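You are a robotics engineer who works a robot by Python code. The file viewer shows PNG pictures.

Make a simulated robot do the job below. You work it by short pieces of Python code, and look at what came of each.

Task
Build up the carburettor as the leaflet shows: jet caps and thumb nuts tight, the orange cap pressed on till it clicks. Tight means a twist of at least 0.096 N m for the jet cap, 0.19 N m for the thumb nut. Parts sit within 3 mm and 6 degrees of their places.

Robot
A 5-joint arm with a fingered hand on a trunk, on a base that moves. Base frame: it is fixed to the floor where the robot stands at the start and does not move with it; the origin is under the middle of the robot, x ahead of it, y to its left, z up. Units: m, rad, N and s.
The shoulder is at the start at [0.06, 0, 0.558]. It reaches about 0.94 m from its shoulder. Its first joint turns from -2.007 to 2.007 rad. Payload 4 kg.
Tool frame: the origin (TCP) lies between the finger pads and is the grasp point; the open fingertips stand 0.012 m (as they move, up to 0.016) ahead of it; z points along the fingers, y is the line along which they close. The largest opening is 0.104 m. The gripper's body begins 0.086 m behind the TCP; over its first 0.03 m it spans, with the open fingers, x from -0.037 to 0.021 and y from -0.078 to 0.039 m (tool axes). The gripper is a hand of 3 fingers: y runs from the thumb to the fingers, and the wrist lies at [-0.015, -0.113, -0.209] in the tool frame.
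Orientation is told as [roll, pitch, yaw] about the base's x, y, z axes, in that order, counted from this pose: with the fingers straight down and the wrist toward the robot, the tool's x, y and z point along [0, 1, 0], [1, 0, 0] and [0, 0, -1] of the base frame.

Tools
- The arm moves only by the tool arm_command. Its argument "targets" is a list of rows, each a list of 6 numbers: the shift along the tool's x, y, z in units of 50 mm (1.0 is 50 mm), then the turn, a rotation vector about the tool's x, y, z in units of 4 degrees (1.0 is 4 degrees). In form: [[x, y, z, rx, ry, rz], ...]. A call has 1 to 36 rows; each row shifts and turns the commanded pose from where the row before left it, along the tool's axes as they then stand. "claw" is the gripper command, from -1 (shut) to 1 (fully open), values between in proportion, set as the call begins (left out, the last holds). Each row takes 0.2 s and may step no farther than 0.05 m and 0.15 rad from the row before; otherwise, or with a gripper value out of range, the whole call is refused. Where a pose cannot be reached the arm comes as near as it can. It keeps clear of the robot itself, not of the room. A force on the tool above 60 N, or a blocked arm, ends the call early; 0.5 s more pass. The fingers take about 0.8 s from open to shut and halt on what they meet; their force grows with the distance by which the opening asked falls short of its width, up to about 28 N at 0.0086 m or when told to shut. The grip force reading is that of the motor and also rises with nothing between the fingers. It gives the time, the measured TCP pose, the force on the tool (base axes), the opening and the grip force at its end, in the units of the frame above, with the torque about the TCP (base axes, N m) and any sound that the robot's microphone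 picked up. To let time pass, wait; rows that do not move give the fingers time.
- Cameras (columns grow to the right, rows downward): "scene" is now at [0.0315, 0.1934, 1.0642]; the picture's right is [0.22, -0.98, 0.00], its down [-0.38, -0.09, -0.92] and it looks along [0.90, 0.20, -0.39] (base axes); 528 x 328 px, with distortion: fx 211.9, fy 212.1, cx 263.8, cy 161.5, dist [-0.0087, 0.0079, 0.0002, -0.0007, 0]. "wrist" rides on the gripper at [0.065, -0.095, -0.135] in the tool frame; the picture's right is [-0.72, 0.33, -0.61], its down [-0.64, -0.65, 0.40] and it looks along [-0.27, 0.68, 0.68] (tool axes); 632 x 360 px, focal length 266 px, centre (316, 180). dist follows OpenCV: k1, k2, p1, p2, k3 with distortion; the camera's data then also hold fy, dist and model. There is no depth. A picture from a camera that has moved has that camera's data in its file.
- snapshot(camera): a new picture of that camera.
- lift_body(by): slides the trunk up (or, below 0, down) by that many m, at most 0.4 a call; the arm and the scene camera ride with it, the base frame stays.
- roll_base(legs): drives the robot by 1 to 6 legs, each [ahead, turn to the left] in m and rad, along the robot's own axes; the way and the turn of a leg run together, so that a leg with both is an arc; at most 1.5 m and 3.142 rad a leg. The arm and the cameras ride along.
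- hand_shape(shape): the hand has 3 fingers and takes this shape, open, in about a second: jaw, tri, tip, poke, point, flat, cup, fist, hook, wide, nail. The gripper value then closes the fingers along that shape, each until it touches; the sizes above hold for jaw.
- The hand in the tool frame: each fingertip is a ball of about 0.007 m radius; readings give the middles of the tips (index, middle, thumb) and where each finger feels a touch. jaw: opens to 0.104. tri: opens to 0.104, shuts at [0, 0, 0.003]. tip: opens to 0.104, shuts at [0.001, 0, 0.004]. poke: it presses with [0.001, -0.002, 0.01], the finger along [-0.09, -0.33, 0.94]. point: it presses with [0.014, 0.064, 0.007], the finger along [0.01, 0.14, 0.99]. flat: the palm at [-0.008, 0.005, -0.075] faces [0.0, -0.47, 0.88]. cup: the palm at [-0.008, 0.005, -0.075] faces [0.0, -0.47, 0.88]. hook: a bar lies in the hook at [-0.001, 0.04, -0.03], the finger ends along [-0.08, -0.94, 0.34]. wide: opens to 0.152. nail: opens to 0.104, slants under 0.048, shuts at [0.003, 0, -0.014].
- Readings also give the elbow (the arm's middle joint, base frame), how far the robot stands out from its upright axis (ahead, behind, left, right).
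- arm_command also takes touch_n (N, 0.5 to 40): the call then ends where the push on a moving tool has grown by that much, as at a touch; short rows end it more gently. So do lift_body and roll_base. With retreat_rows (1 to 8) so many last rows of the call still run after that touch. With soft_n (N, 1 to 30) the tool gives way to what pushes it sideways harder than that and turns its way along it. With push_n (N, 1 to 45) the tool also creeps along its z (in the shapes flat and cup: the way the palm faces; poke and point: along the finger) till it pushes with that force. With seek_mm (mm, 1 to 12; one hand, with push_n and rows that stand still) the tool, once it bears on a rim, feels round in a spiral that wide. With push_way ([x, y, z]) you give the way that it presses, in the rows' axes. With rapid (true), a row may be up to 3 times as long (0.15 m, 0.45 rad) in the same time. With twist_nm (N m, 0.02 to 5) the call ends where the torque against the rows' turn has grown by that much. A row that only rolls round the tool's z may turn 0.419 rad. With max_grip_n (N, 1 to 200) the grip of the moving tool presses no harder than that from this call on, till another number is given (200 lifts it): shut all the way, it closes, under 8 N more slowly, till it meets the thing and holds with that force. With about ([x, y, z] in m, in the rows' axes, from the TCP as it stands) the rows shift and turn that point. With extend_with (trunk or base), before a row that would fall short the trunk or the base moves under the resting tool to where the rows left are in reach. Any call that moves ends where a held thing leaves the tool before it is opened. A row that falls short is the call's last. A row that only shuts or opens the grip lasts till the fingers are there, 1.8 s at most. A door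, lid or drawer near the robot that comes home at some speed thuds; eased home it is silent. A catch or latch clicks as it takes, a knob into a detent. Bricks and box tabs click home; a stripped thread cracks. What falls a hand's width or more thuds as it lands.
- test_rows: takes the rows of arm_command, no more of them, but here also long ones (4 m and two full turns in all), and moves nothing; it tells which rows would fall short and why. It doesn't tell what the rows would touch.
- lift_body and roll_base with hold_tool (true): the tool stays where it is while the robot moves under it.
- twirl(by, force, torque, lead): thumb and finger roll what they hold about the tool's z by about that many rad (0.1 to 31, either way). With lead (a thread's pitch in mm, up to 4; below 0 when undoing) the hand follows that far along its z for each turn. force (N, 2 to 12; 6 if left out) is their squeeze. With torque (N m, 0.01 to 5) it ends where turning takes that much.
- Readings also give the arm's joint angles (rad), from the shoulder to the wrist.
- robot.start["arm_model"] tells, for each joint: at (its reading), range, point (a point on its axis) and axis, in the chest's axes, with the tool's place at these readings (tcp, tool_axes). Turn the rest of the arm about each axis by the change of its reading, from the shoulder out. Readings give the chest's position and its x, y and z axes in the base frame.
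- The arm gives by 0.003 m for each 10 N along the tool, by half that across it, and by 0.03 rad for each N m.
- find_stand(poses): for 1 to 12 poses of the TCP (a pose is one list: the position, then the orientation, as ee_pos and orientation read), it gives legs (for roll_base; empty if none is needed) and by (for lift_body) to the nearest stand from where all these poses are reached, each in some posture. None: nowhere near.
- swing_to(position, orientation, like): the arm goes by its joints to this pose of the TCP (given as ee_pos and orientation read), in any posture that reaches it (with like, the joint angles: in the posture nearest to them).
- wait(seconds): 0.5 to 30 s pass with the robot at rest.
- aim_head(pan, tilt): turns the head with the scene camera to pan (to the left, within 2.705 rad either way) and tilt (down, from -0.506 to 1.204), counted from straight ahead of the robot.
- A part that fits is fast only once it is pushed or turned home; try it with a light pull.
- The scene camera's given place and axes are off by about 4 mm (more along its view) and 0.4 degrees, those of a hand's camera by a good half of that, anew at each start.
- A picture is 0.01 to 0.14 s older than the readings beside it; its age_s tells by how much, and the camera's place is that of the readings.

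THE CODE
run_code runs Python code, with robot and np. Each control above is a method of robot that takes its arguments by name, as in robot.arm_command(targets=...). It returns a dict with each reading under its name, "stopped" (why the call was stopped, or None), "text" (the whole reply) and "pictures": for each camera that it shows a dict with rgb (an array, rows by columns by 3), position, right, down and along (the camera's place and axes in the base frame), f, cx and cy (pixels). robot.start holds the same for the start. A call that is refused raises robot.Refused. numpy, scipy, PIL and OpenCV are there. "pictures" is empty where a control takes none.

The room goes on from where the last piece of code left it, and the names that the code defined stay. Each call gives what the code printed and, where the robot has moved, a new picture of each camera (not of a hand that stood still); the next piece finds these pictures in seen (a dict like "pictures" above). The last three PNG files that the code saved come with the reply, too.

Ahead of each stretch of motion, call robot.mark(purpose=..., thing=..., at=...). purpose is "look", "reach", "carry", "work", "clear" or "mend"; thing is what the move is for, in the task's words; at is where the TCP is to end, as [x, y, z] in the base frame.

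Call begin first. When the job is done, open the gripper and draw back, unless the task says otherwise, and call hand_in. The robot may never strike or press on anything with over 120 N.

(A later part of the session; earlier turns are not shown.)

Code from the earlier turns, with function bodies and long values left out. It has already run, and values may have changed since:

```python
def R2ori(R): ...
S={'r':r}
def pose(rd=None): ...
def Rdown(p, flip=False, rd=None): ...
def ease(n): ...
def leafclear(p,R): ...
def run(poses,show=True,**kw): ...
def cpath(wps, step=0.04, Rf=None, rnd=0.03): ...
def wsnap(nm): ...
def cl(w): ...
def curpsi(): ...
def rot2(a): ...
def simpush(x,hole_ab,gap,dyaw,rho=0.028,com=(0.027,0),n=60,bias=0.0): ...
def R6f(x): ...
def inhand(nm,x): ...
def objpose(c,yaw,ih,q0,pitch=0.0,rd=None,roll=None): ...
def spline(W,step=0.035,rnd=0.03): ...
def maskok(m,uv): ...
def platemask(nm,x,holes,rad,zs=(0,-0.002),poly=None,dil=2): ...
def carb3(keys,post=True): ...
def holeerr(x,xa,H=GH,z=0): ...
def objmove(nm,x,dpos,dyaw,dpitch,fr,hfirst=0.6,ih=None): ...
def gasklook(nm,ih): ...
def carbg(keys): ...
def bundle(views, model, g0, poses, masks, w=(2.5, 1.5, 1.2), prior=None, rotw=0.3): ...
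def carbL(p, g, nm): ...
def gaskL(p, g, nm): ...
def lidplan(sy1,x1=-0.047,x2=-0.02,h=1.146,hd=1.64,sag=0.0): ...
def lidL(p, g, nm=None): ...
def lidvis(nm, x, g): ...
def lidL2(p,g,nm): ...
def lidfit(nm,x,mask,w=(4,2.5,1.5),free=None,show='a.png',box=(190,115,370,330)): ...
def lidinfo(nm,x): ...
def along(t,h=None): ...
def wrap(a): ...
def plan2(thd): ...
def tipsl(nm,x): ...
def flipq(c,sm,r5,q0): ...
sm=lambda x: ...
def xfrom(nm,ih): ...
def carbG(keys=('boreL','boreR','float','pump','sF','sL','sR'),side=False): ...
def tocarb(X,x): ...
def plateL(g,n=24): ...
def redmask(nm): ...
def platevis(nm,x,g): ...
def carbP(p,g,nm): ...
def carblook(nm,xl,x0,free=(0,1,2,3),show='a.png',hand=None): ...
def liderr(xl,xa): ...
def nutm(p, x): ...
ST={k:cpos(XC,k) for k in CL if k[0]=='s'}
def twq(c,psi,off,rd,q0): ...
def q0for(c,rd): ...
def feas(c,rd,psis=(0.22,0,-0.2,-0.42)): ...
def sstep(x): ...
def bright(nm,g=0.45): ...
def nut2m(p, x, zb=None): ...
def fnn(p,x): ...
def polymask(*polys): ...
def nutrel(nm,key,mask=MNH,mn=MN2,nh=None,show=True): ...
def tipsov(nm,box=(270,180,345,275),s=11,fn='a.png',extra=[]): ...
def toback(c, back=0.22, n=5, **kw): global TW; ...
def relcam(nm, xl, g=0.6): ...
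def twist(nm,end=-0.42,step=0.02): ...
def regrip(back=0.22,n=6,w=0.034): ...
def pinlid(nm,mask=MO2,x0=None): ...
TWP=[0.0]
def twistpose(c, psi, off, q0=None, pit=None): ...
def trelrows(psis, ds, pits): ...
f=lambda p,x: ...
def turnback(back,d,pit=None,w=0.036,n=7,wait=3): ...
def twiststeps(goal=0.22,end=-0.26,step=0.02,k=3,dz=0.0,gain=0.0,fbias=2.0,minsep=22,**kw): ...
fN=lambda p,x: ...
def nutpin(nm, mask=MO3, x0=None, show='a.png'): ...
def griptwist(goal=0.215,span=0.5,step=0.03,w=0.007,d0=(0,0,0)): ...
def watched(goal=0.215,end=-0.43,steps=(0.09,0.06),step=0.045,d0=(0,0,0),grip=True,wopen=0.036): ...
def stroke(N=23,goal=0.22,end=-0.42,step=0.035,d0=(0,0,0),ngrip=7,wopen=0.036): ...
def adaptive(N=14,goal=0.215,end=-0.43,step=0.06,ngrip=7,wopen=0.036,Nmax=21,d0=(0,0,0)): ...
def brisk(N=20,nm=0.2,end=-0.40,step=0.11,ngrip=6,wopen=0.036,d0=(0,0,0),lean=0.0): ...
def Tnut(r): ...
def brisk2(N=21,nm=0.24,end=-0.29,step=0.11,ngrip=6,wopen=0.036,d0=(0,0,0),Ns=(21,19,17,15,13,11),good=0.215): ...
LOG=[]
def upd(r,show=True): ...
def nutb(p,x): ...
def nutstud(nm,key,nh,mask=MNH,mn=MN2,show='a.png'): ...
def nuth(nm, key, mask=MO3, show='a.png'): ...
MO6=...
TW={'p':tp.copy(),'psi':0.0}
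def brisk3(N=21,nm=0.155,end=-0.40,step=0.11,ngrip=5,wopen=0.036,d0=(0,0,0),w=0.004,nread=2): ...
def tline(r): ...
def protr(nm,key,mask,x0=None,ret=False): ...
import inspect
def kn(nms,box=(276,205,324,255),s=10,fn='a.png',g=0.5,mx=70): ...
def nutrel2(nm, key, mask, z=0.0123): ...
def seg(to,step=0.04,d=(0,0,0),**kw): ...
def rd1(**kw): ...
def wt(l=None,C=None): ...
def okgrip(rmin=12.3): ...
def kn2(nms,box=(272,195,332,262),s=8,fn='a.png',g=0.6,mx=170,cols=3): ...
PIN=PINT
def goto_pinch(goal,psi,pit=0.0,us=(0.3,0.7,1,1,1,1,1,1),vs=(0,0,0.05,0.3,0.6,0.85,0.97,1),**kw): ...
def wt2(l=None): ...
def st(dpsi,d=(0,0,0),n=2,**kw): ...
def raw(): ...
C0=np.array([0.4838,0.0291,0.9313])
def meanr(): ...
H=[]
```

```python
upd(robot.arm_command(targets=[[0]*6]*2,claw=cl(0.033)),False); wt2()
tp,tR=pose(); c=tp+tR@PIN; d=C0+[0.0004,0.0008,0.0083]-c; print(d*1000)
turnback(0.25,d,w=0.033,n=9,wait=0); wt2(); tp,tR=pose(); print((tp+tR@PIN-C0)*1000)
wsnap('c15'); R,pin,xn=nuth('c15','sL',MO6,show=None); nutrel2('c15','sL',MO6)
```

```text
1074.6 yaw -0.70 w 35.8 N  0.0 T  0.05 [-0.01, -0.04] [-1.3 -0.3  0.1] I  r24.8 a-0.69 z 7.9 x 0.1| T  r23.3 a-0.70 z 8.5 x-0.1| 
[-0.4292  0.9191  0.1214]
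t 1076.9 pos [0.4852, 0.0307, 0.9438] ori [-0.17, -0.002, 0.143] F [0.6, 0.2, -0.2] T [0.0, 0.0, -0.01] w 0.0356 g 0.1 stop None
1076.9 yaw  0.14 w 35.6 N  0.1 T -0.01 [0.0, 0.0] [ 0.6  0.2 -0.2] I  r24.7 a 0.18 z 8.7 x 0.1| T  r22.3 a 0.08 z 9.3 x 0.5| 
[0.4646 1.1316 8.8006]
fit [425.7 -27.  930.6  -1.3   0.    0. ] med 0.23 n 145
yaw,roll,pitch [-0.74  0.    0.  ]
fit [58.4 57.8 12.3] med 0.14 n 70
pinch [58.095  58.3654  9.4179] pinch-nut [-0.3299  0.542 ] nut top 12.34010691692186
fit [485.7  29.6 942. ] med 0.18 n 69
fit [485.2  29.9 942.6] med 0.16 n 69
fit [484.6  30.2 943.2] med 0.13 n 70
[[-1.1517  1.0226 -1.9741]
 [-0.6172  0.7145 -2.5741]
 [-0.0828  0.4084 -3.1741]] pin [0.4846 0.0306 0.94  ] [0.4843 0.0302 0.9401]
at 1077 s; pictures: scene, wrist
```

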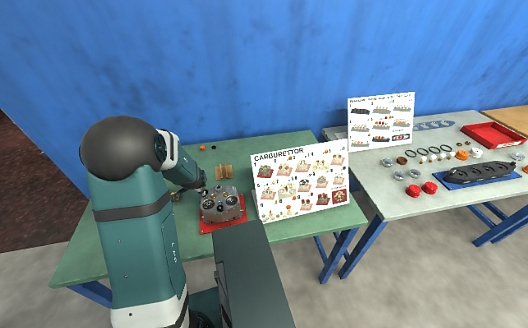

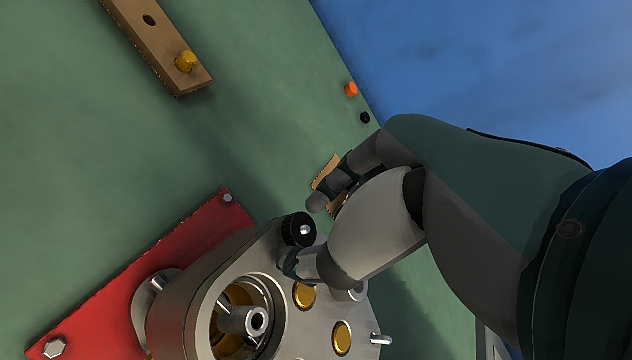

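```python
def gentle(d0=(0,0,0),ws=(0.022,0.0188,0.0156)):
    r=upd(robot.arm_command(targets=trelrows([TW['psi']]*2,[d0]*2,[TWP[0]]*2),claw=cl(ws[0]),max_grip_n=200),False); wt2()
    for w in ws[1:]:
        if meanr()<15.2: break
        r=upd(robot.arm_command(targets=[[0]*6],claw=cl(w)),False); wt2()
    print('mean r',meanr()); return meanr()
H=[]
if gentle((0,-0.0005,-0.0003))>15.2:
    for i in range(6):
        H.append(st(-0.07,n=1))
        l=S['r']
        if np.abs(l['force']).max()>9 or meanr()<14.6 or (len(H)>=2 and np.mean(H[-2:])>0.17): break
print(np.round(H,2),meanr(),TW['psi'])
```

```text
1078.4 yaw  0.14 w 22.1 N  3.6 T  0.03 [0.01, 0.01] [-1.2 -0.5  0.8] I* r18.2 a 0.23 z 9.7 x 0.2| T* r17.8 a 0.07 z 8.9 x 0.0| 
        touch-centre [[-0.9, -5.2, 1.6], None, [0.4, 6.2, 0.4]] pinch [0.4 1.6 8.5]
1079.1 yaw  0.14 w 22.3 N 11.6 T  0.04 [0.0, 0.0] [-1.4 -0.3  0.9] I* r17.7 a 0.27 z 8.0 x 1.3| T* r16.7 a 0.05 z 8.4 x 0.4| 
        touch-centre [[-1.3, -5.0, -0.7], None, [0.4, 5.5, -0.7]] pinch [0.2 1.4 8.3]
1079.8 yaw  0.14 w 20.7 N 18.4 T  0.03 [-0.02, -0.04] [-1.6 -1.   0.7] I* r17.0 a 0.28 z 9.2 x 1.3| T* r15.7 a 0.05 z 9.5 x 0.4| 
        touch-centre [[0.4, -4.4, 0.0], None, [-0.2, 4.0, 0.1]] pinch [0.2 1.2 8.4]
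mean r 16.256921602812753
1080.5 yaw  0.07 w 19.7 N 15.8 T  0.12 [-0.01, -0.03] [-2.4 -0.5  0.4] I* r16.7 a 0.21 z 9.3 x 0.2| T* r16.7 a 0.04 z 9.3 x-1.5| 
        touch-centre [[-1.2, -4.1, 0.1], None, [1.9, 4.6, -0.3]] pinch [0.3 2.3 8.3]
1081.2 yaw  0.00 w 19.4 N 12.8 T  0.23 [0.01, -0.01] [-1.5  0.6 -0.3] I* r17.0 a 0.14 z 8.6 x 0.1| T* r16.7 a-0.04 z 9.4 x-1.5| 
        touch-centre [[-0.7, -4.4, 0.0], None, [1.9, 5.9, 0.2]] pinch [0.5 2.4 8.5]
[0.12 0.23] 16.775130401877654 0.10999999999999999
at 1081 s; pictures: scene, wrist
```

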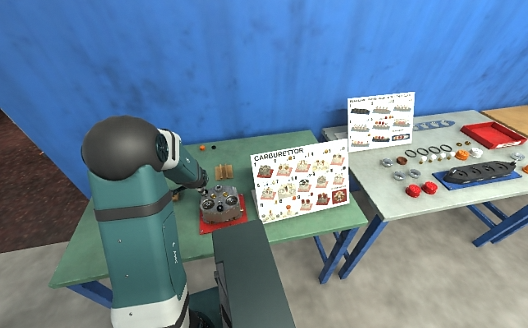

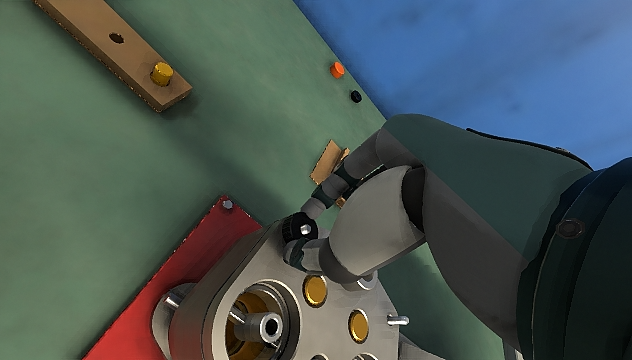

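```python
H.append(st(-0.02,n=1,claw=cl(0.0124)))
for i in range(4):
    l=S['r']
    if np.abs(l['force']).max()>9 or meanr()<14.8 or np.mean(H[-2:])>0.265 or H[-1]<0.12: break
    H.append(st(-0.04,n=1))
print(np.round(H,2),meanr(),TW['psi'])
if meanr()<14.8 or H[-1]<0.12:
    upd(robot.arm_command(targets=[[0]*6]*2,claw=cl(0.034)),False); wt2()
```

```text
1081.9 yaw -0.01 w 18.9 N 25.2 T  0.21 [0.01, -0.04] [-0.8  1.6  0.4] I* r16.8 a 0.18 z 9.3 x 0.9| T* r16.0 a 0.02 z 9.1 x-2.8| 
        touch-centre [[-1.2, -3.9, 0.2], None, [1.0, 4.1, -0.7]] pinch [0.5 2.5 8.4]
1082.6 yaw -0.05 w 19.3 N 21.2 T  0.18 [0.02, -0.02] [-1.4 -1.4  0.3] I* r16.8 a 0.13 z 9.5 x 1.4| T* r16.1 a-0.05 z 8.8 x-1.7| 
        touch-centre [[0.1, -3.6, 0.6], None, [1.7, 4.4, -0.2]] pinch [0.5 1.9 8.5]
1083.3 yaw -0.09 w 18.8 N 21.3 T  0.25 [0.01, -0.04] [-2.1  0.3  0.5] I* r16.7 a 0.14 z 9.5 x 1.4| T* r16.3 a-0.14 z 8.8 x-1.7| 
        touch-centre [[-1.5, -4.3, 0.6], None, [0.2, 4.0, -0.8]] pinch [0.4 2.7 8.5]
1084.0 yaw -0.13 w 18.8 N 25.3 T  0.23 [0.03, -0.02] [ 1.8 11.1  0.2] I* r16.3 a 0.15 z 9.4 x 0.8| T* r18.0 a-0.81 z10.3 x 7.6| 
        touch-centre [[-1.5, -4.3, 0.3], None, [-2.8, 4.5, 0.1]] pinch [0.5 4.  8.5]
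[0.12 0.23 0.21 0.18 0.25 0.23] 15.240898923619957 -0.03000000000000002
at 1084 s; pictures: scene, wrist
```

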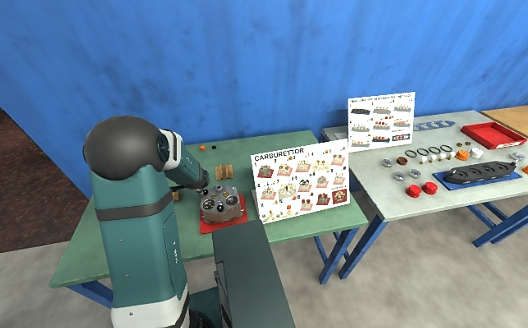

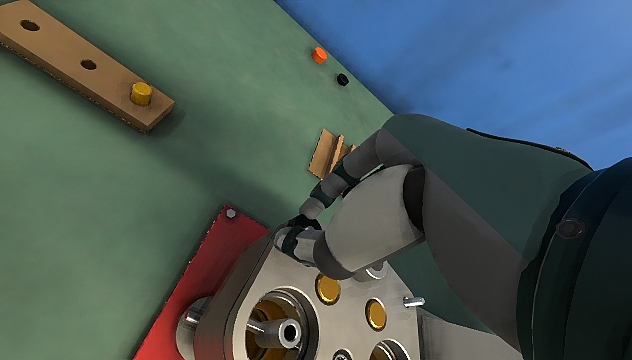

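```python
robot.mark(purpose='clear',thing='thumb nut (left stud)',at=[0.484,0.029,0.965])
upd(robot.arm_command(targets=[[0]*6]*2,claw=cl(0.034)),False); wt2()
wsnap('c16'); R,pin,xn=nuth('c16','sL',MO6,show='a.png')
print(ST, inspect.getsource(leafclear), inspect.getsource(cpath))
```

```text
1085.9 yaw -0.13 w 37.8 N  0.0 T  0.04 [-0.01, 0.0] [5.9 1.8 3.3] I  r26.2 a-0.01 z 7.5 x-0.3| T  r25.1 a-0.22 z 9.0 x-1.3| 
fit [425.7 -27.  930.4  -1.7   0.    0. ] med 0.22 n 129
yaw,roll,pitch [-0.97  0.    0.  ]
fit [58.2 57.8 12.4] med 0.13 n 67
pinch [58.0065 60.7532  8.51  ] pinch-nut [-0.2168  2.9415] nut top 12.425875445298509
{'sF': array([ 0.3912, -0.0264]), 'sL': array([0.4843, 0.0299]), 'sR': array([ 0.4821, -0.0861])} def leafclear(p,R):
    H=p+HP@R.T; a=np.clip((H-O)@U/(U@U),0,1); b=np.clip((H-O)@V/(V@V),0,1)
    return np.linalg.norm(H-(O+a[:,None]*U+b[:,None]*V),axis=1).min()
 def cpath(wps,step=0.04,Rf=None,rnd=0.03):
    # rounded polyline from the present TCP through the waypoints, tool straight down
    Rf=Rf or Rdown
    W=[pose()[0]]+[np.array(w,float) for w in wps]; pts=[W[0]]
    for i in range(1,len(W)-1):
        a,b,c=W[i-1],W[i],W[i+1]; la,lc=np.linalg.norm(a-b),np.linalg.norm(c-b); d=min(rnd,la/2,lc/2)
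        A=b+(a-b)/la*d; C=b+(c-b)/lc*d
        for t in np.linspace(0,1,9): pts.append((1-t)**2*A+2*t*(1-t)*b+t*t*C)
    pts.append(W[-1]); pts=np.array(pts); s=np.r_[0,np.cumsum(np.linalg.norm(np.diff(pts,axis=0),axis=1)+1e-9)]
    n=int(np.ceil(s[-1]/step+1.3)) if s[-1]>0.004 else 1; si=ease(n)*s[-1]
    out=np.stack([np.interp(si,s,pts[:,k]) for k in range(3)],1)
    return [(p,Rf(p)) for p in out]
at 1086 s; pictures: scene, wrist, a.png
```

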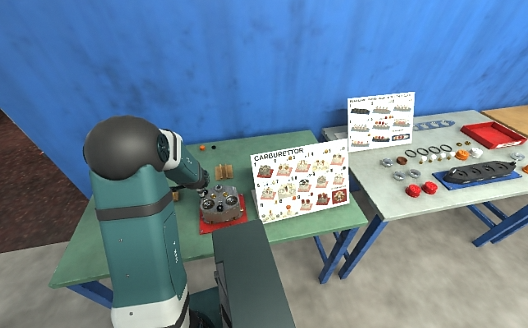

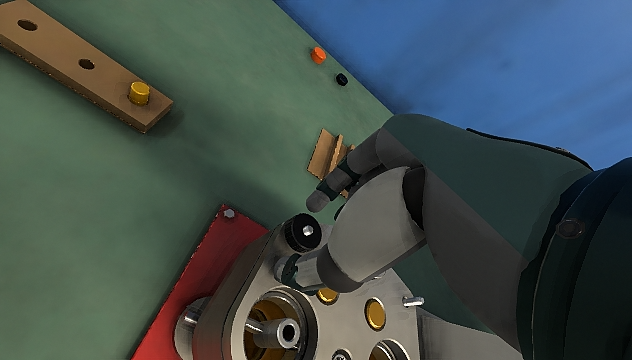

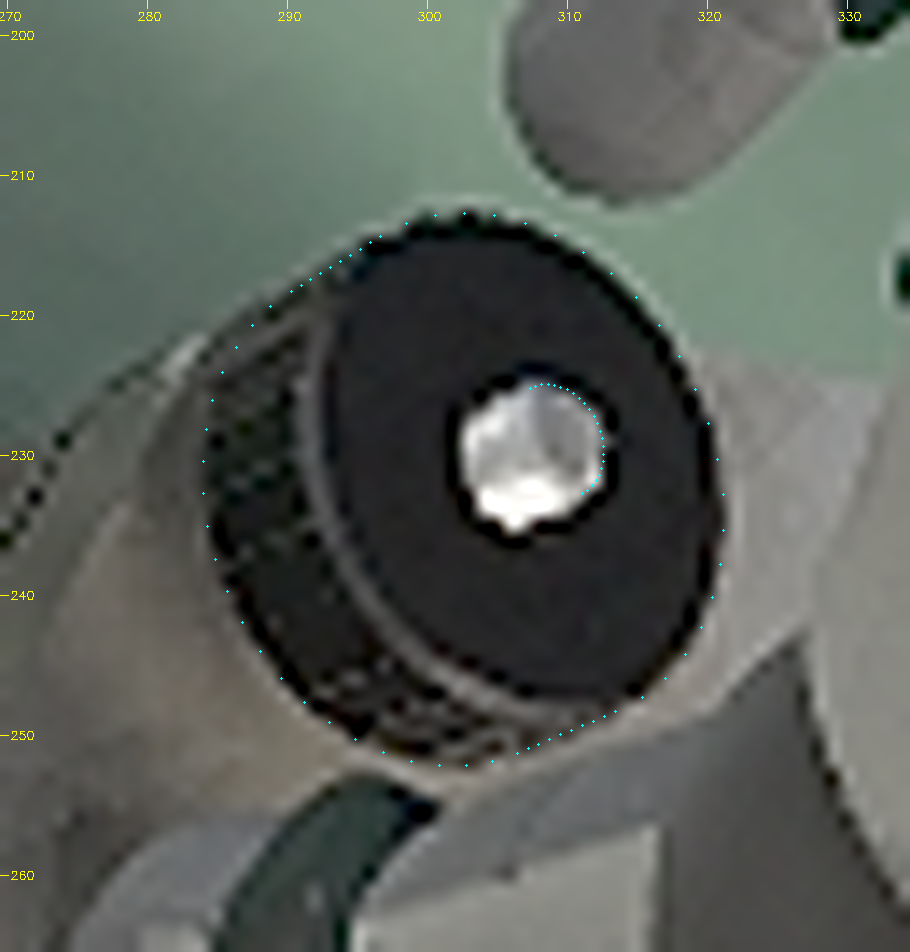

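```python
robot.mark(purpose='reach',thing='thumb nut (front stud)',at=[0.392,-0.026,0.943])
def absyaw(): y=pose()[1][:,1]; return np.arctan2(y[1],y[0])
def pinch_path(wps,yaw1,step=0.02,rnd=0.015,**kw):
    tp,tR=pose(); c=tp+tR@PIN; y0=absyaw()
    pts=spline([c]+[np.array(w) for w in wps],step,rnd) if False else None
    W=[c]+[np.array(w,float) for w in wps]; pts=[W[0]]
    for i in range(1,len(W)-1):
        a,b,e=W[i-1],W[i],W[i+1]; la,lc=np.linalg.norm(a-b),np.linalg.norm(e-b); d=min(rnd,la/2,lc/2)
        A=b+(a-b)/la*d; Cc=b+(e-b)/lc*d
        for t in np.linspace(0,1,9): pts.append((1-t)**2*A+2*t*(1-t)*b+t*t*Cc)
    pts.append(W[-1]); pts=np.array(pts); s=np.r_[0,np.cumsum(np.linalg.norm(np.diff(pts,axis=0),axis=1)+1e-9)]
    n=int(np.ceil(s[-1]/step+1.3)); si=ease(n)*s[-1]; out=np.stack([np.interp(si,s,pts[:,k]) for k in range(3)],1)
    u=np.clip((si/s[-1]-0.12)/0.7,0,1); poses=[]; q=None
    for p_,v in zip(out,u):
        pa,pb,q,e=twistpose(p_,y0+(yaw1-y0)*v,PIN,q,0.0); assert e<1e-4,(e,p_); poses.append((pa,pb))
    print('leaflet clearance',min(leafclear(*x) for x in poses),'rows',n)
    return run(poses,show=False,**kw)
C0=np.array([0.3912,-0.0268,0.9313])
tp,tR=pose(); c=tp+tR@PIN
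TWn={'p':C0+[0,0,0.0085]-Rdown(C0)@PIN,'psi':0.25}; ps0=R2ori(Rdown(TWn['p']))[2]; print(ps0)
r=pinch_path([c+[0,0,0.028],C0+[0,0,0.036],C0+[0,0,0.0105]],ps0+0.25,claw=cl(0.035),touch_n=8)
TW=TWn; wt2(); tp,tR=pose(); print((tp+tR@PIN-C0)*1000, curpsi())
wsnap('d0'); R,pin,xn=nuth('d0','sF',MO6,show='a.png')
```

```text
-0.2553312011036883
leaflet clearance 0.12773988200830239 rows 10
1092.4 yaw -0.01 w 34.9 N  0.1 T  0.01 [0.04, -0.01] [ 0.3  0.2 -0.1] I  r27.1 a-0.15 z11.6 x-0.2| T  r24.9 a 0.11 z13.4 x 0.2| 
[-0.1224 -3.1181 11.9076] 0.2435512606438654
fit [425.7 -27.5 929.9  -1.4   0.    0. ] med 0.2 n 192
yaw,roll,pitch [-0.8  0.   0. ]
fit [-34.1  -0.1  12.3] med 0.16 n 81
pinch [-35.3214  -2.2781  12.6736] pinch-nut [-1.1807 -2.2052] nut top 12.282701641937408
at 1092 s; pictures: scene, wrist, a.png
```

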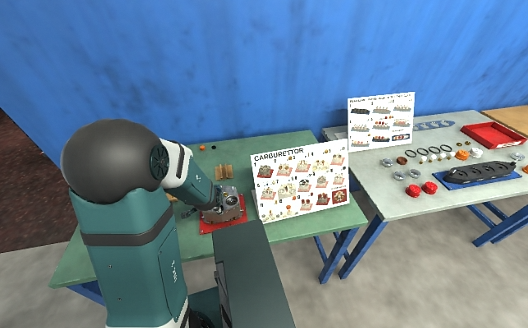

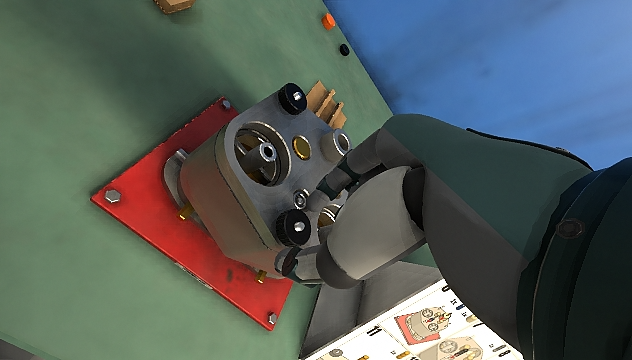

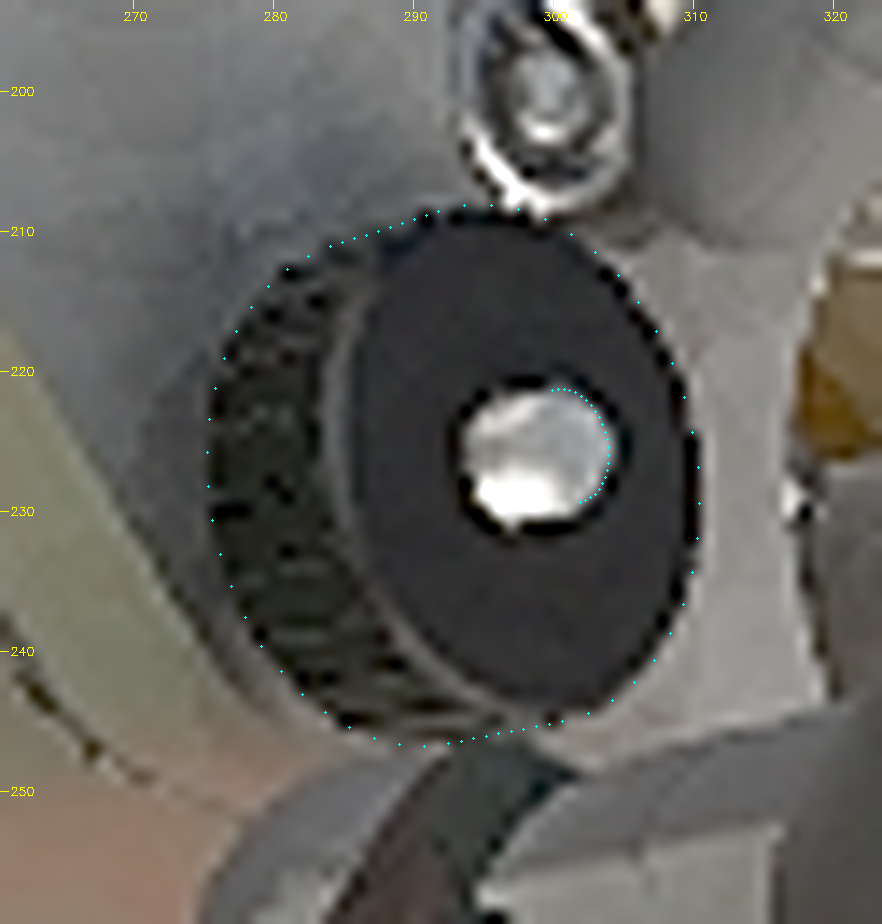

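```python
d=np.array([0.0009,0.0022,-0.0037])
upd(robot.arm_command(targets=trelrows([TW['psi']]*3,[d*[0.7,0.7,0.4],d*[1,1,0.85],d],[0]*3)),False); wt2(); tp,tR=pose(); print((tp+tR@PIN-C0)*1000)
wsnap('d1'); R,pin,xn=nuth('d1','sF',MO6,show=None)
```

```text
1093.4 yaw -0.01 w 34.9 N  0.1 T  0.02 [-0.01, 0.0] [ 0.3 -0.1  0.2] I  r27.3 a 0.02 z 6.6 x-0.2| T  r24.3 a-0.07 z 8.4 x 0.2| 
[0.3783 1.3873 6.907 ]
fit [426.4 -26.5 930.9  -1.5   0.    0. ] med 0.18 n 176
yaw,roll,pitch [-0.89  0.    0.  ]
fit [-34.1  -0.2  12.3] med 0.16 n 73
pinch [-34.3067  -0.5174   8.1474] pinch-nut [-0.2233 -0.3361] nut top 12.27425240013196
at 1093 s; pictures: scene, wrist
```

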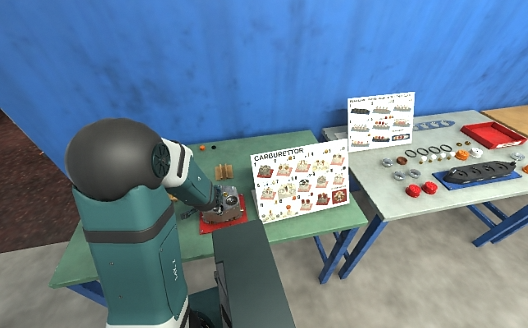

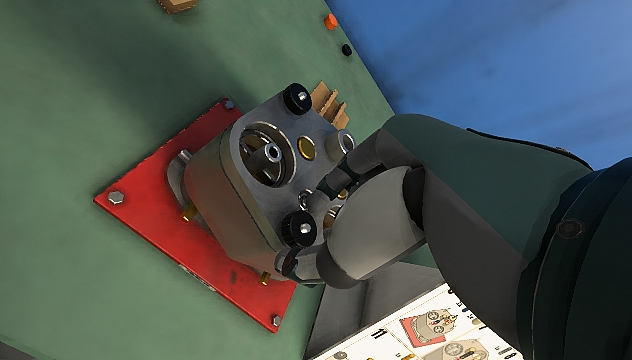

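```python
robot.mark(purpose='work',thing='thumb nut (front stud)',at=[0.392,-0.026,0.942])
C0=np.array([0.3918,-0.0256,0.9305])
H=[]
if gentle((0,0,0.0003))>15.2:
    while TW['psi']>-0.36:
        H.append(st(-0.07,n=1))
        l=S['r']
        if np.abs(l['force']).max()>8 or meanr()<14.8 or H[-1]>0.2 or (len(H)>=2 and np.mean(H[-2:])>0.17): break
print(np.round(H,2),meanr(),TW['psi'])
if meanr()<14.8: upd(robot.arm_command(targets=[[0]*6]*2,claw=cl(0.034)),False); wt2()
```

```text
1094.9 yaw -0.01 w 22.5 N  5.5 T  0.01 [-0.01, 0.02] [-2.3 -1.  -0.3] I* r16.1 a-0.03 z 8.7 x-0.2| T* r18.6 a 0.00 z 8.7 x-0.1| 
        touch-centre [[1.6, -5.0, 0.0], None, [2.1, 5.2, -0.6]] pinch [-0.7 -0.   7.7]
1095.6 yaw -0.01 w 22.4 N 18.6 T  0.02 [-0.01, -0.02] [-2.1 -2.3 -0.1] I* r14.8 a-0.00 z 8.1 x 1.1| T* r18.6 a 0.04 z 9.1 x-0.2| 
        touch-centre [[1.3, -4.9, 0.8], None, [0.9, 4.7, 0.8]] pinch [-1.5 -0.8  7.2]
1096.2 yaw -0.01 w 21.4 N 19.5 T  0.03 [-0.02, -0.02] [-2.5 -3.5  0. ] I* r13.7 a-0.01 z 8.0 x 1.2| T* r18.7 a 0.05 z 8.7 x-0.2| 
        touch-centre [[1.1, -3.9, 0.1], None, [1.5, 5.7, -0.8]] pinch [-1.5 -0.9  7.6]
mean r 16.216349774224778
1096.9 yaw -0.08 w 20.8 N 18.8 T  0.06 [-0.02, -0.02] [-2.3 -4.6  0.6] I* r14.8 a-0.16 z 8.0 x-0.3| T* r18.6 a 0.05 z 7.6 x-1.3| 
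        touch-centre [[2.5, -5.0, -0.6], None, [1.6, 4.7, -2.0]] pinch [-1.7 -0.6  7.3]
1097.4 yaw -0.15 w 20.8 N 17.4 T  0.06 [0.0, 0.02] [-5.1 -7.3 -0.3] I* r14.9 a-0.23 z 8.0 x-0.3| T* r18.8 a 0.02 z 7.8 x-2.1| 
        touch-centre [[2.5, -4.7, 0.0], None, [2.2, 4.2, -1.8]] pinch [-1.6 -0.4  7.3]
1097.9 yaw -0.21 w 20.4 N 16.6 T  0.10 [-0.03, 0.02] [-2.9 -4.7 -1.2] I* r14.0 a-0.21 z 8.0 x 1.0| T* r18.9 a-0.05 z 7.9 x-2.1| 
        touch-centre [[0.8, -4.0, 0.2], None, [2.2, 4.3, 0.0]] pinch [-1.8 -0.3  7.4]
1098.5 yaw -0.29 w 19.9 N 16.1 T  0.12 [-0.04, 0.04] [-4.4 -3.3 -0.8] I* r14.5 a-0.43 z10.0 x-0.4| T* r18.2 a-0.08 z 9.2 x-2.1| 
        touch-centre [[1.9, -3.0, 0.0], None, [1.1, 5.0, -1.0]] pinch [-1.2 -1.1  8.9]
1099.3 yaw -0.36 w 21.5 N 18.9 T  0.08 [-0.01, 0.02] [-3.7  1.   0. ] I* r15.9 a-0.34 z 9.7 x 1.2| T* r18.0 a-0.46 z 8.9 x 2.8| 
        touch-centre [[-0.7, -4.0, 0.3], None, [-0.5, 5.0, -0.4]] pinch [-0.7 -0.3  8.6]
1099.9 yaw -0.43 w 21.5 N 20.3 T  0.03 [-0.02, -0.02] [-3.2 -1.8  0.4] I* r15.0 a-0.33 z10.0 x 2.6| T* r16.8 a-0.43 z10.4 x 1.0| 
        touch-centre [[-1.2, -3.8, 0.2], None, [0.0, 4.0, -0.2]] pinch [-1.  -0.2  8.6]
1100.5 yaw -0.50 w 20.6 N 18.2 T  0.08 [-0.01, 0.0] [-0.7  0.1  0. ] I* r13.9 a-0.44 z 8.1 x 0.8| T* r18.3 a-0.49 z 8.2 x 0.0| 
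        touch-centre [[-0.4, -4.6, 0.3], None, [-0.4, 5.2, -0.6]] pinch [-1.7  1.4  7.2]
1101.1 yaw -0.56 w 20.9 N 17.1 T  0.13 [-0.01, 0.0] [-3.1  0.7 -0.6] I* r16.0 a-0.52 z 7.6 x 1.2| T* r15.3 a-0.56 z 8.2 x 0.6| 
        touch-centre [[-0.8, -4.6, 0.3], None, [-1.1, 4.1, 0.9]] pinch [-0.1 -0.   7. ]
1101.7 yaw -0.64 w 21.6 N 19.1 T  0.18 [-0.01, 0.02] [-1.9  1.7 -0.6] I* r16.1 a-0.59 z 7.7 x 1.2| T* r15.9 a-0.58 z 6.6 x-0.8| 
        touch-centre [[-0.9, -3.3, 0.0], None, [0.7, 3.5, -1.1]] pinch [0.2 0.  6.9]
[0.06 0.06 0.1  0.12 0.08 0.03 0.08 0.13 0.18] 16.035039756732754 -0.38000000000000006
at 1102 s; pictures: scene, wrist
```

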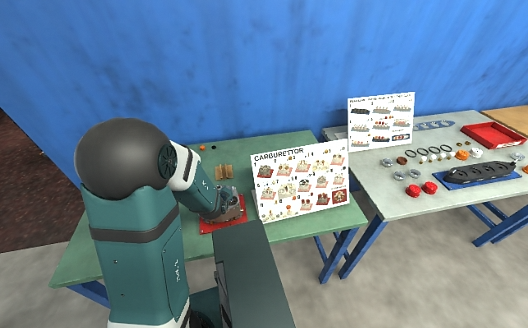

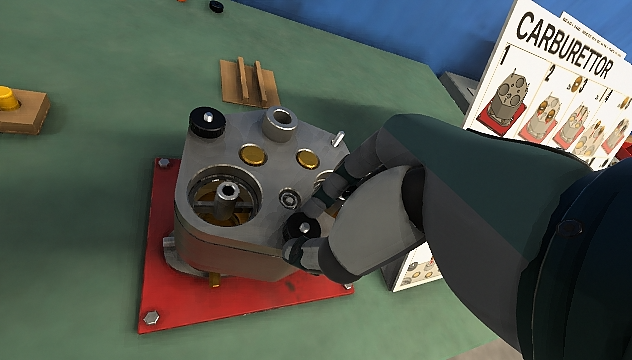

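```python
tp,tR=pose(); ps0=R2ori(Rdown(TW['p']))[2]
for ps in (-0.42,-0.5,-0.58):
    a,b,q,e=twistpose(tp+tR@PIN,ps0+ps,PIN); print(ps,e,q.round(3),leafclear(a,b))
for i in range(4):
    H.append(st(-0.035,n=1))
    l=S['r']
    if np.abs(l['force']).max()>8 or meanr()<14.8 or np.mean(H[-2:])>0.235 or H[-1]<0.1: break
print(np.round(H,2),meanr(),TW['psi'])
if meanr()<14.8 or H[-1]<0.1: upd(robot.arm_command(targets=[[0]*6]*2,claw=cl(0.034)),False); wt2()
```

```text
-0.42 8.780412640524784e-16 [ 1.919  0.305  2.509 -0.379  0.49 ] 0.0758402279142749
-0.5 6.562144269899895e-14 [ 1.925  0.314  2.534 -0.442  0.588] 0.07398420626173666
-0.58 5.551115123125783e-17 [ 1.93   0.33   2.563 -0.525  0.691] 0.07346906218384266
1102.2 yaw -0.67 w 21.6 N 19.9 T  0.19 [-0.04, 0.02] [-2.6  1.6  0.2] I* r16.8 a-0.69 z 7.4 x-0.2| T* r17.1 a-0.57 z 8.5 x-1.0| 
        touch-centre [[-0.5, -4.2, -0.1], None, [1.1, 4.4, 0.2]] pinch [0.4 0.1 6.9]
1102.8 yaw -0.70 w 20.4 N 18.5 T  0.19 [-0.04, -0.02] [-2.8  2.1  0.4] I* r16.8 a-0.74 z 7.6 x-0.2| T* r17.1 a-0.60 z 8.7 x-1.0| 
        touch-centre [[0.1, -4.8, -0.2], None, [1.5, 4.8, 1.2]] pinch [ 0.3 -0.   7.1]
1103.4 yaw -0.74 w 21.1 N 16.6 T  0.21 [-0.04, -0.01] [-3.2  0.1 -0.1] I* r16.5 a-0.74 z 7.9 x-0.2| T* r17.1 a-0.74 z 8.6 x 0.1| 
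        touch-centre [[0.6, -4.5, -0.3], None, [0.7, 5.3, 0.5]] pinch [0.4 0.6 7.4]
1103.9 yaw -0.77 w 21.1 N 17.5 T  0.21 [-0.04, 0.0] [-1.9  1.  -0.2] I* r15.3 a-0.72 z 9.0 x 1.0| T* r16.9 a-0.73 z 9.6 x-0.2| 
        touch-centre [[-0.9, -3.9, -0.7], None, [1.0, 4.6, 1.0]] pinch [0.1 0.1 8.7]
[0.06 0.06 0.1  0.12 0.08 0.03 0.08 0.13 0.18 0.19 0.19 0.21 0.21] 16.068991878770742 -0.5200000000000001
at 1104 s; pictures: scene, wrist
```

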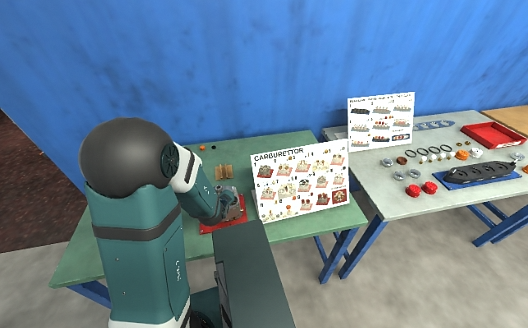

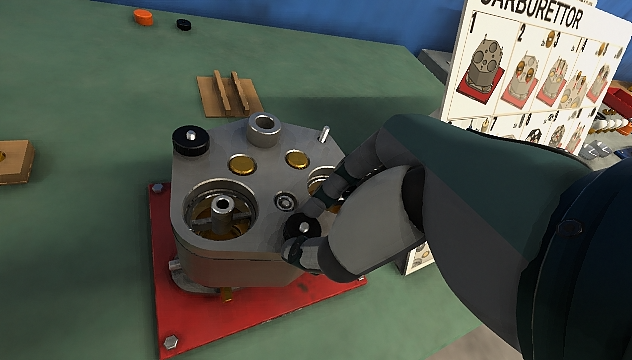

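```python
upd(robot.arm_command(targets=[[0]*6]*2,claw=cl(0.033)),False); wt2()
tp,tR=pose(); c=tp+tR@PIN; d=C0+[0.0,0.0004,0.0083]-c; print(d*1000)
turnback(0.08,d,w=0.033,n=7,wait=0); wt2(); tp,tR=pose(); print((tp+tR@PIN-C0)*1000)
wsnap('d2'); R,pin,xn=nuth('d2','sF',MO6,show=None)
```

```text
1105.4 yaw -0.78 w 34.4 N  0.0 T -0.01 [-0.04, 0.0] [-0.6  0.5 -0.2] I  r24.8 a-0.86 z10.0 x-0.3| T  r22.1 a-0.67 z 9.6 x-0.7| 
[-0.0661  1.7714 -0.6071]
t 1107.3 pos [0.3924, -0.0242, 0.941] ori [-0.051, 0.005, -0.176] F [-0.4, -0.1, 0.3] T [0.0, 0.02, -0.01] w 0.0355 g 0.1 stop None
1107.3 yaw -0.18 w 35.5 N  0.1 T -0.01 [0.0, 0.02] [-0.4 -0.1  0.3] I  r24.7 a-0.10 z 7.0 x 0.5| T  r23.7 a-0.20 z 8.0 x-0.7| 
[-0.3834  1.6876  6.7946]
fit [425.3 -26.4 930.1  -1.6   0.    0. ] med 0.19 n 219
yaw,roll,pitch [-0.93  0.    0.  ]
fit [-34.3   0.2  12.3] med 0.12 n 69
pinch [-34.224    2.0464   7.4598] pinch-nut [0.0961 1.8541] nut top 12.281462219180522
at 1107 s; pictures: scene, wrist
```

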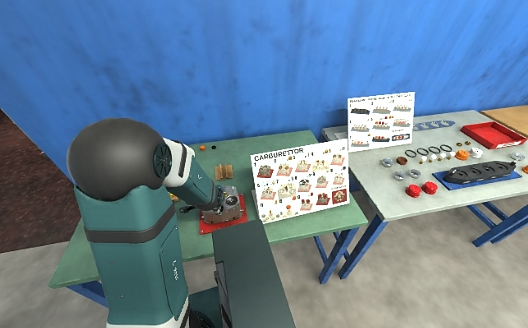

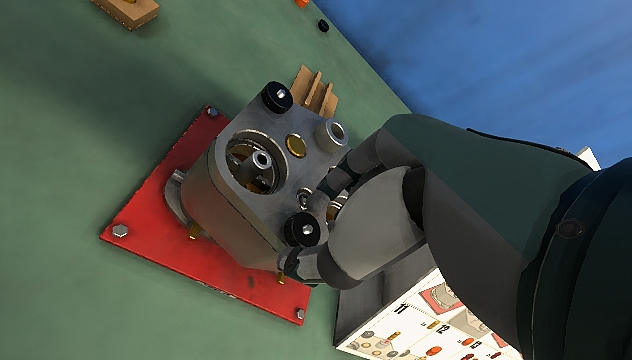

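```python
H=[]
d0=np.array([-0.0004,-0.0014,0.0005])
upd(robot.arm_command(targets=trelrows([TW['psi']]*2,[d0]*2,[0]*2)),False); tp,tR=pose(); print((tp+tR@PIN-C0)*1000)
if gentle()>15.2:
    while TW['psi']>-0.45:
        H.append(st(-0.06 if (not H or H[-1]<0.15) else -0.04,n=1))
        l=S['r']
        if np.abs(l['force']).max()>8 or meanr()<14.8 or (len(H)>=3 and np.mean(H[-3:])>0.228): break
        if len(H)>=3 and max(H)>0.19 and H[-1]<0.12: break
print(np.round(H,2),meanr(),TW['psi'])
if meanr()<14.8 or H[-1]<0.12 or np.abs(S['r']['force']).max()>8: upd(robot.arm_command(targets=[[0]*6]*2,claw=cl(0.034)),False); wt2()
```

```text
[ 0.1172 -1.0104  8.3946]
1109.7 yaw -0.18 w 23.0 N  5.0 T  0.03 [-0.01, 0.0] [-1.3 -0.3 -0. ] I* r16.9 a-0.33 z 8.2 x-0.2| T* r19.2 a-0.10 z 9.1 x 0.7| 
        touch-centre [[0.6, -4.2, 0.5], None, [-0.4, 6.0, 0.5]] pinch [-1.5 -1.8  7.7]
1110.4 yaw -0.18 w 23.7 N 19.2 T -0.01 [0.01, 0.0] [-2.6 -1.4  0.1] I* r16.1 a-0.34 z 8.0 x 0.2| T* r17.7 a-0.01 z10.0 x-0.2| 
        touch-centre [[2.2, -4.6, 0.6], None, [1.2, 4.0, 1.3]] pinch [-1.8 -2.3  7.4]
1111.1 yaw -0.17 w 18.5 N 21.7 T  0.12 [0.07, -0.02] [-3.7  7.7  0.4] I* r14.4 a 0.90 z 8.1 x 5.3| T* r16.7 a-0.71 z 8.3 x 1.1| 
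        touch-centre [[-3.8, -0.5, -0.5], None, [-2.2, 3.1, -0.2]] pinch [-2.6  8.2  6.7]
mean r 10.806479537758817
[] 10.806479537758817 0.08
1113.7 yaw -0.17 w 33.8 N  0.0 T  0.02 [0.01, 0.02] [ 2.8  4.  -0.1] I  r23.5 a 0.18 z 6.7 x 0.0| T  r28.1 a-0.45 z 8.0 x-0.3|
at 1114 s; pictures: scene, wrist
```

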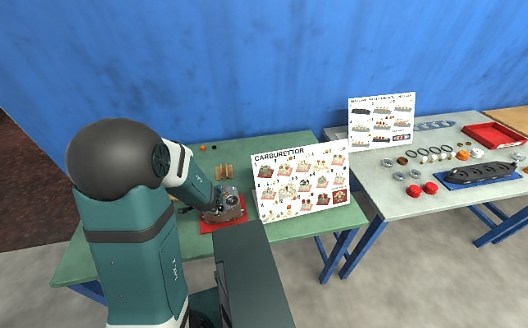

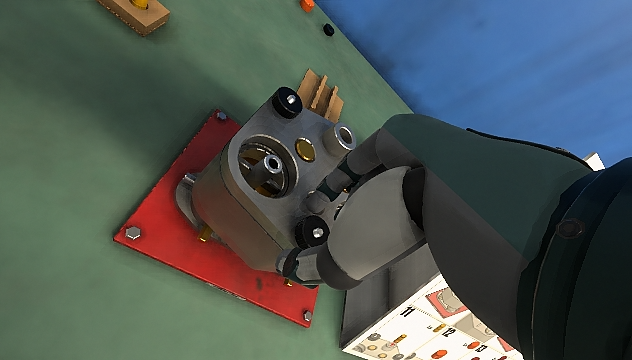

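```python
robot.mark(purpose='mend',thing='thumb nut (front stud)',at=[0.392,-0.026,0.942])
print(S['r']['joint angles'],S['r']['robot x, y, heading'],S['r']['ee_pos'],LOG[-3]['joint angles'])
ds=[(0,0,0.002),(0.0005,0.0003,0.003),(0.0006,0.0006,0.001),(0.0006,0.0006,0.0003)]
upd(robot.arm_command(targets=trelrows([TW['psi']]*4,ds,[0]*4)),False); wt2(); tp,tR=pose(); print((tp+tR@PIN-C0)*1000)
wsnap('d3'); R,pin,xn=nuth('d3','sF',MO6,show='a.png')
```

```text
[1.857, 0.286, 0.0, 2.44, 0.0, -0.225, -0.079] [-0.018, 0.0067, 1.635] [0.3909, -0.0171, 0.9412] [1.874, 0.284, 0.0, 2.436, 0.0, -0.22, -0.084]
1114.7 yaw -0.18 w 33.8 N  0.0 T -0.02 [0.03, 0.01] [-0.6 -0.8  0.7] I  r26.0 a-0.17 z10.3 x 0.0| T  r23.1 a-0.17 z11.5 x-0.3| 
[ 0.6262  0.2983 10.5929]
fit [426.  -27.1 931.   -1.5   0.    0. ] med 0.24 n 230
yaw,roll,pitch [-0.86  0.    0.  ]
fit [-34.3   0.   12.3] med 0.13 n 67
pinch [-33.6847   2.0895   9.4823] pinch-nut [0.5787 2.0556] nut top 12.283613440750194
at 1115 s; pictures: scene, wrist, a.png
```

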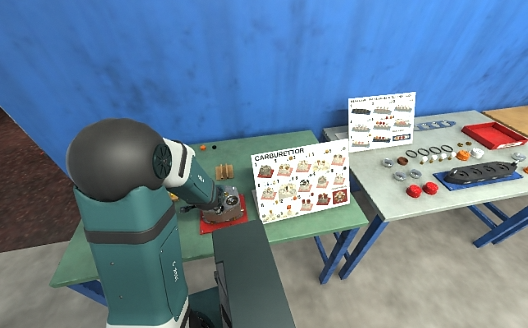

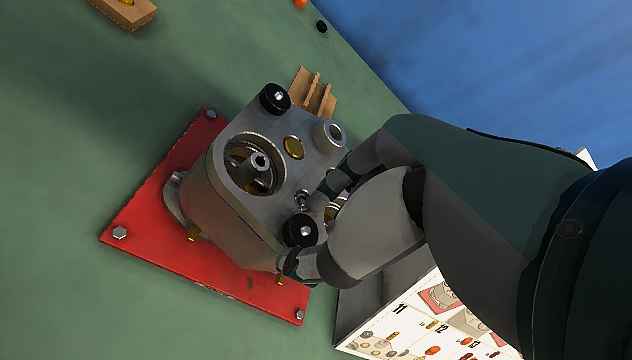

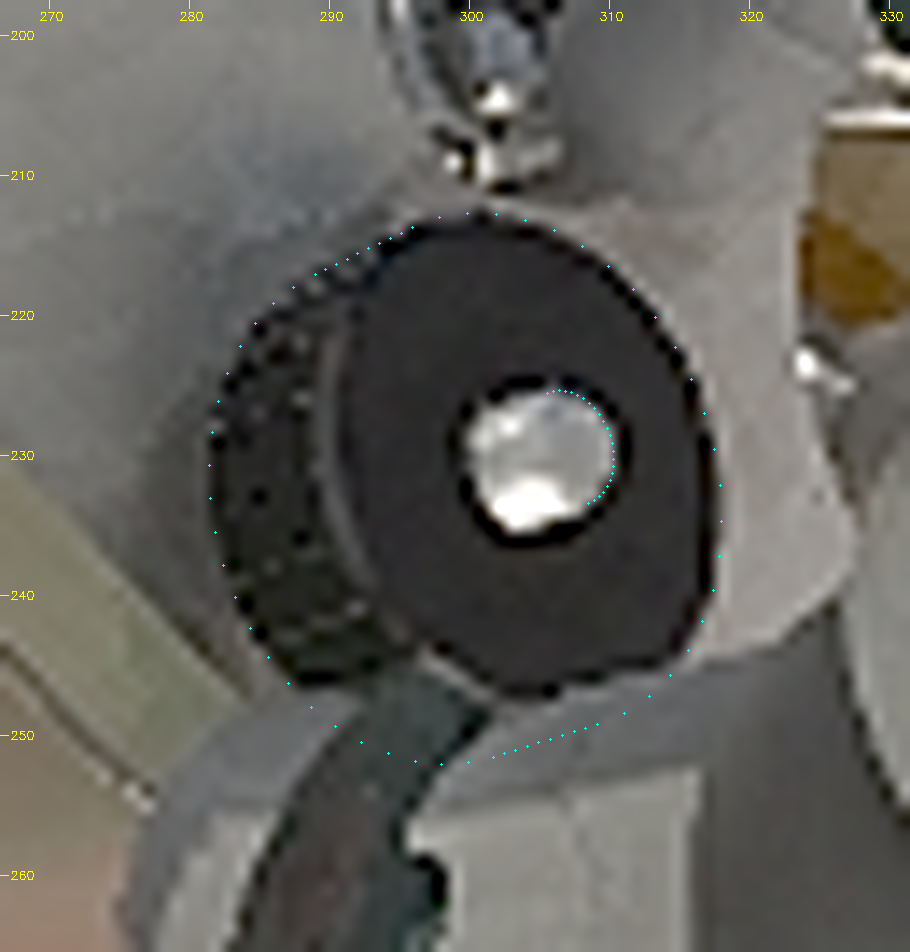

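```python
d=np.array([-0.0005,-0.0013,-0.0011])
upd(robot.arm_command(targets=trelrows([TW['psi']]*2,[d*0.7,d],[0]*2)),False); wt2(); tp,tR=pose(); print((tp+tR@PIN-C0)*1000)
wsnap('d4'); R,pin,xn=nuth('d4','sF',MO6,show=None)
```

```text
1115.5 yaw -0.18 w 33.8 N  0.1 T  0.01 [0.0, -0.01] [-0.8  0.7  0. ] I  r24.5 a-0.26 z 8.4 x 0.0| T  r24.8 a-0.09 z 9.5 x-0.3| 
[-1.2706 -1.5068  8.5916]
fit [425.1 -27.5 930.9  -1.5   0.    0. ] med 0.21 n 220
yaw,roll,pitch [-0.83  0.    0.  ]
fit [-34.4   0.2  12.5] med 0.16 n 71
pinch [-34.7961   0.4904   7.5881] pinch-nut [-0.3743  0.3091] nut top 12.450890796756967
at 1115 s; pictures: scene, wrist
```

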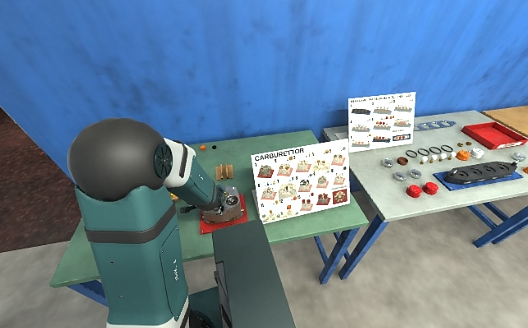

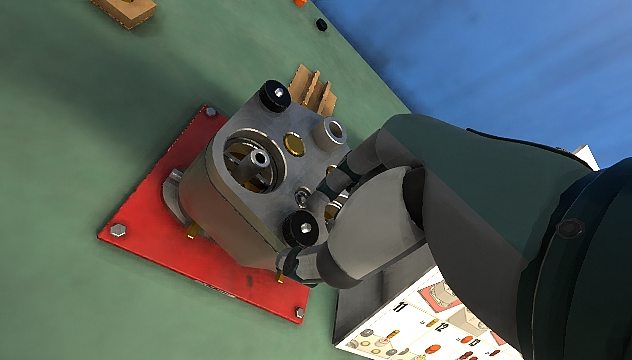

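```python
robot.mark(purpose='work',thing='thumb nut (front stud)',at=[0.392,-0.026,0.942])
C0=np.array([0.3909,-0.0274,0.9315]); H=[]
def bad(): return np.abs(S['r']['force']).max()>8.5 or meanr()<14.8
upd(robot.arm_command(targets=[[0]*6]*2,claw=cl(0.022),max_grip_n=15),False); wt2()
upd(robot.arm_command(targets=[[0]*6],claw=cl(0.0188)),False); wt2()
if not bad():
    H.append(st(-0.05,n=1,claw=cl(0.0156)))
    while TW['psi']>-0.45 and not bad():
        H.append(st(-0.06 if H[-1]<0.15 else -0.04,n=1))
        if len(H)>=3 and np.mean(H[-3:])>0.228: break
        if len(H)>=3 and max(H)>0.19 and H[-1]<0.12: break
print(np.round(H,2),meanr(),TW['psi'])
if bad() or H[-1]<0.12: upd(robot.arm_command(targets=[[0]*6]*2,claw=cl(0.034)),False); wt2()
```

```text
1116.6 yaw -0.18 w 22.5 N  2.6 T  0.03 [-0.01, 0.01] [-0.2 -0.1 -0.2] I* r16.0 a 0.03 z 6.3 x 1.1| T* r18.9 a-0.28 z 8.2 x-0.4| 
        touch-centre [[-2.4, -5.0, -0.5], None, [1.2, 6.3, 0.8]] pinch [-0.4  2.7  6.6]
1117.3 yaw -0.18 w 20.2 N  4.0 T  0.02 [0.01, -0.02] [-0.5 -0.1  0.1] I* r15.8 a 0.03 z 6.6 x 1.1| T* r19.1 a-0.28 z 8.5 x-0.4| 
        touch-centre [[-2.1, -4.3, 1.2], None, [1.3, 6.1, 1.3]] pinch [-0.6  2.7  6.9]
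1118.6 yaw -0.23 w 20.5 N 15.1 T  0.03 [0.05, -0.04] [-0.6  0.4  0.3] I* r15.0 a-0.02 z 6.3 x 1.2| T* r17.7 a-0.31 z 6.9 x-0.6| 
        touch-centre [[-1.8, -4.0, -0.4], None, [1.5, 4.8, -1.9]] pinch [-0.5  2.5  6.6]
1119.2 yaw -0.28 w 19.9 N 14.3 T  0.08 [0.0, 0.0] [-0.3  1.   0.7] I* r15.5 a-0.15 z 6.6 x 1.2| T* r16.9 a-0.30 z 7.2 x-0.6| 
        touch-centre [[0.4, -4.4, 0.0], None, [1.4, 3.7, -0.5]] pinch [0.  1.2 6.9]
1119.7 yaw -0.35 w 20.9 N 15.6 T  0.08 [0.01, -0.04] [-0.9 -2.3  0.6] I* r15.4 a-0.22 z 6.4 x 1.2| T* r17.6 a-0.35 z 8.2 x-0.7| 
        touch-centre [[0.6, -3.8, -0.2], None, [2.2, 4.5, 0.2]] pinch [-0.1  1.1  6.7]
1120.2 yaw -0.41 w 20.5 N 14.8 T  0.08 [-0.02, -0.03] [-2.7 -2.7 -0.4] I* r16.4 a-0.40 z 7.1 x 1.2| T* r17.4 a-0.30 z 7.3 x-0.7| 
        touch-centre [[1.1, -4.3, 0.7], None, [1.7, 3.8, 1.0]] pinch [-0.4 -0.6  6.1]
1120.7 yaw -0.47 w 20.4 N 14.6 T  0.11 [-0.04, 0.01] [-2.  -2.9  0.4] I* r16.1 a-0.51 z 6.9 x 0.3| T* r17.6 a-0.37 z 7.4 x-0.7| 
        touch-centre [[0.7, -5.2, 1.2], None, [0.8, 5.2, 0.6]] pinch [-0.6 -0.3  6.1]
1121.2 yaw -0.53 w 20.4 N 14.8 T  0.09 [-0.03, 0.02] [-2.4 -2.3 -0.2] I* r16.3 a-0.52 z 7.0 x 1.1| T* r17.7 a-0.43 z 7.3 x-0.7| 
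        touch-centre [[-0.3, -5.0, 1.0], None, [-0.2, 5.0, -0.4]] pinch [-0.7 -0.1  6. ]
1121.8 yaw -0.59 w 21.2 N 15.3 T  0.07 [-0.04, 0.0] [-1.5 -1.4 -0.9] I* r16.3 a-0.54 z 6.9 x 1.1| T* r17.6 a-0.60 z 8.0 x 0.8| 
        touch-centre [[1.2, -5.8, 0.0], None, [0.3, 5.3, 0.6]] pinch [-0.3  0.4  6. ]
1122.3 yaw -0.65 w 21.4 N 15.0 T  0.08 [-0.03, -0.03] [-1.8 -0.8  0.4] I* r14.8 a-0.61 z 7.0 x 0.7| T* r17.4 a-0.67 z 7.9 x 0.8| 
        touch-centre [[1.1, -3.9, 0.1], None, [0.0, 5.2, -0.2]] pinch [-0.   0.6  5.9]
1122.8 yaw -0.71 w 21.4 N 14.6 T  0.11 [0.0, 0.02] [-2.5 -1.3 -0.1] I* r14.2 a-0.58 z 6.9 x 0.7| T* r18.2 a-0.79 z 7.8 x 0.8| 
        touch-centre [[0.7, -4.2, 0.6], None, [0.3, 4.4, 0.3]] pinch [0.3 2.  5.8]
[0.03 0.08 0.08 0.08 0.11 0.09 0.07 0.08 0.11] 16.106365201373027 -0.45
1124.0 yaw -0.71 w 35.4 N  0.0 T -0.03 [0.02, 0.02] [-0.5  0.4 -0.1] I  r25.5 a-0.66 z 7.2 x 1.2| T  r23.7 a-0.69 z 8.8 x 0.1|
at 1124 s; pictures: scene, wrist
```

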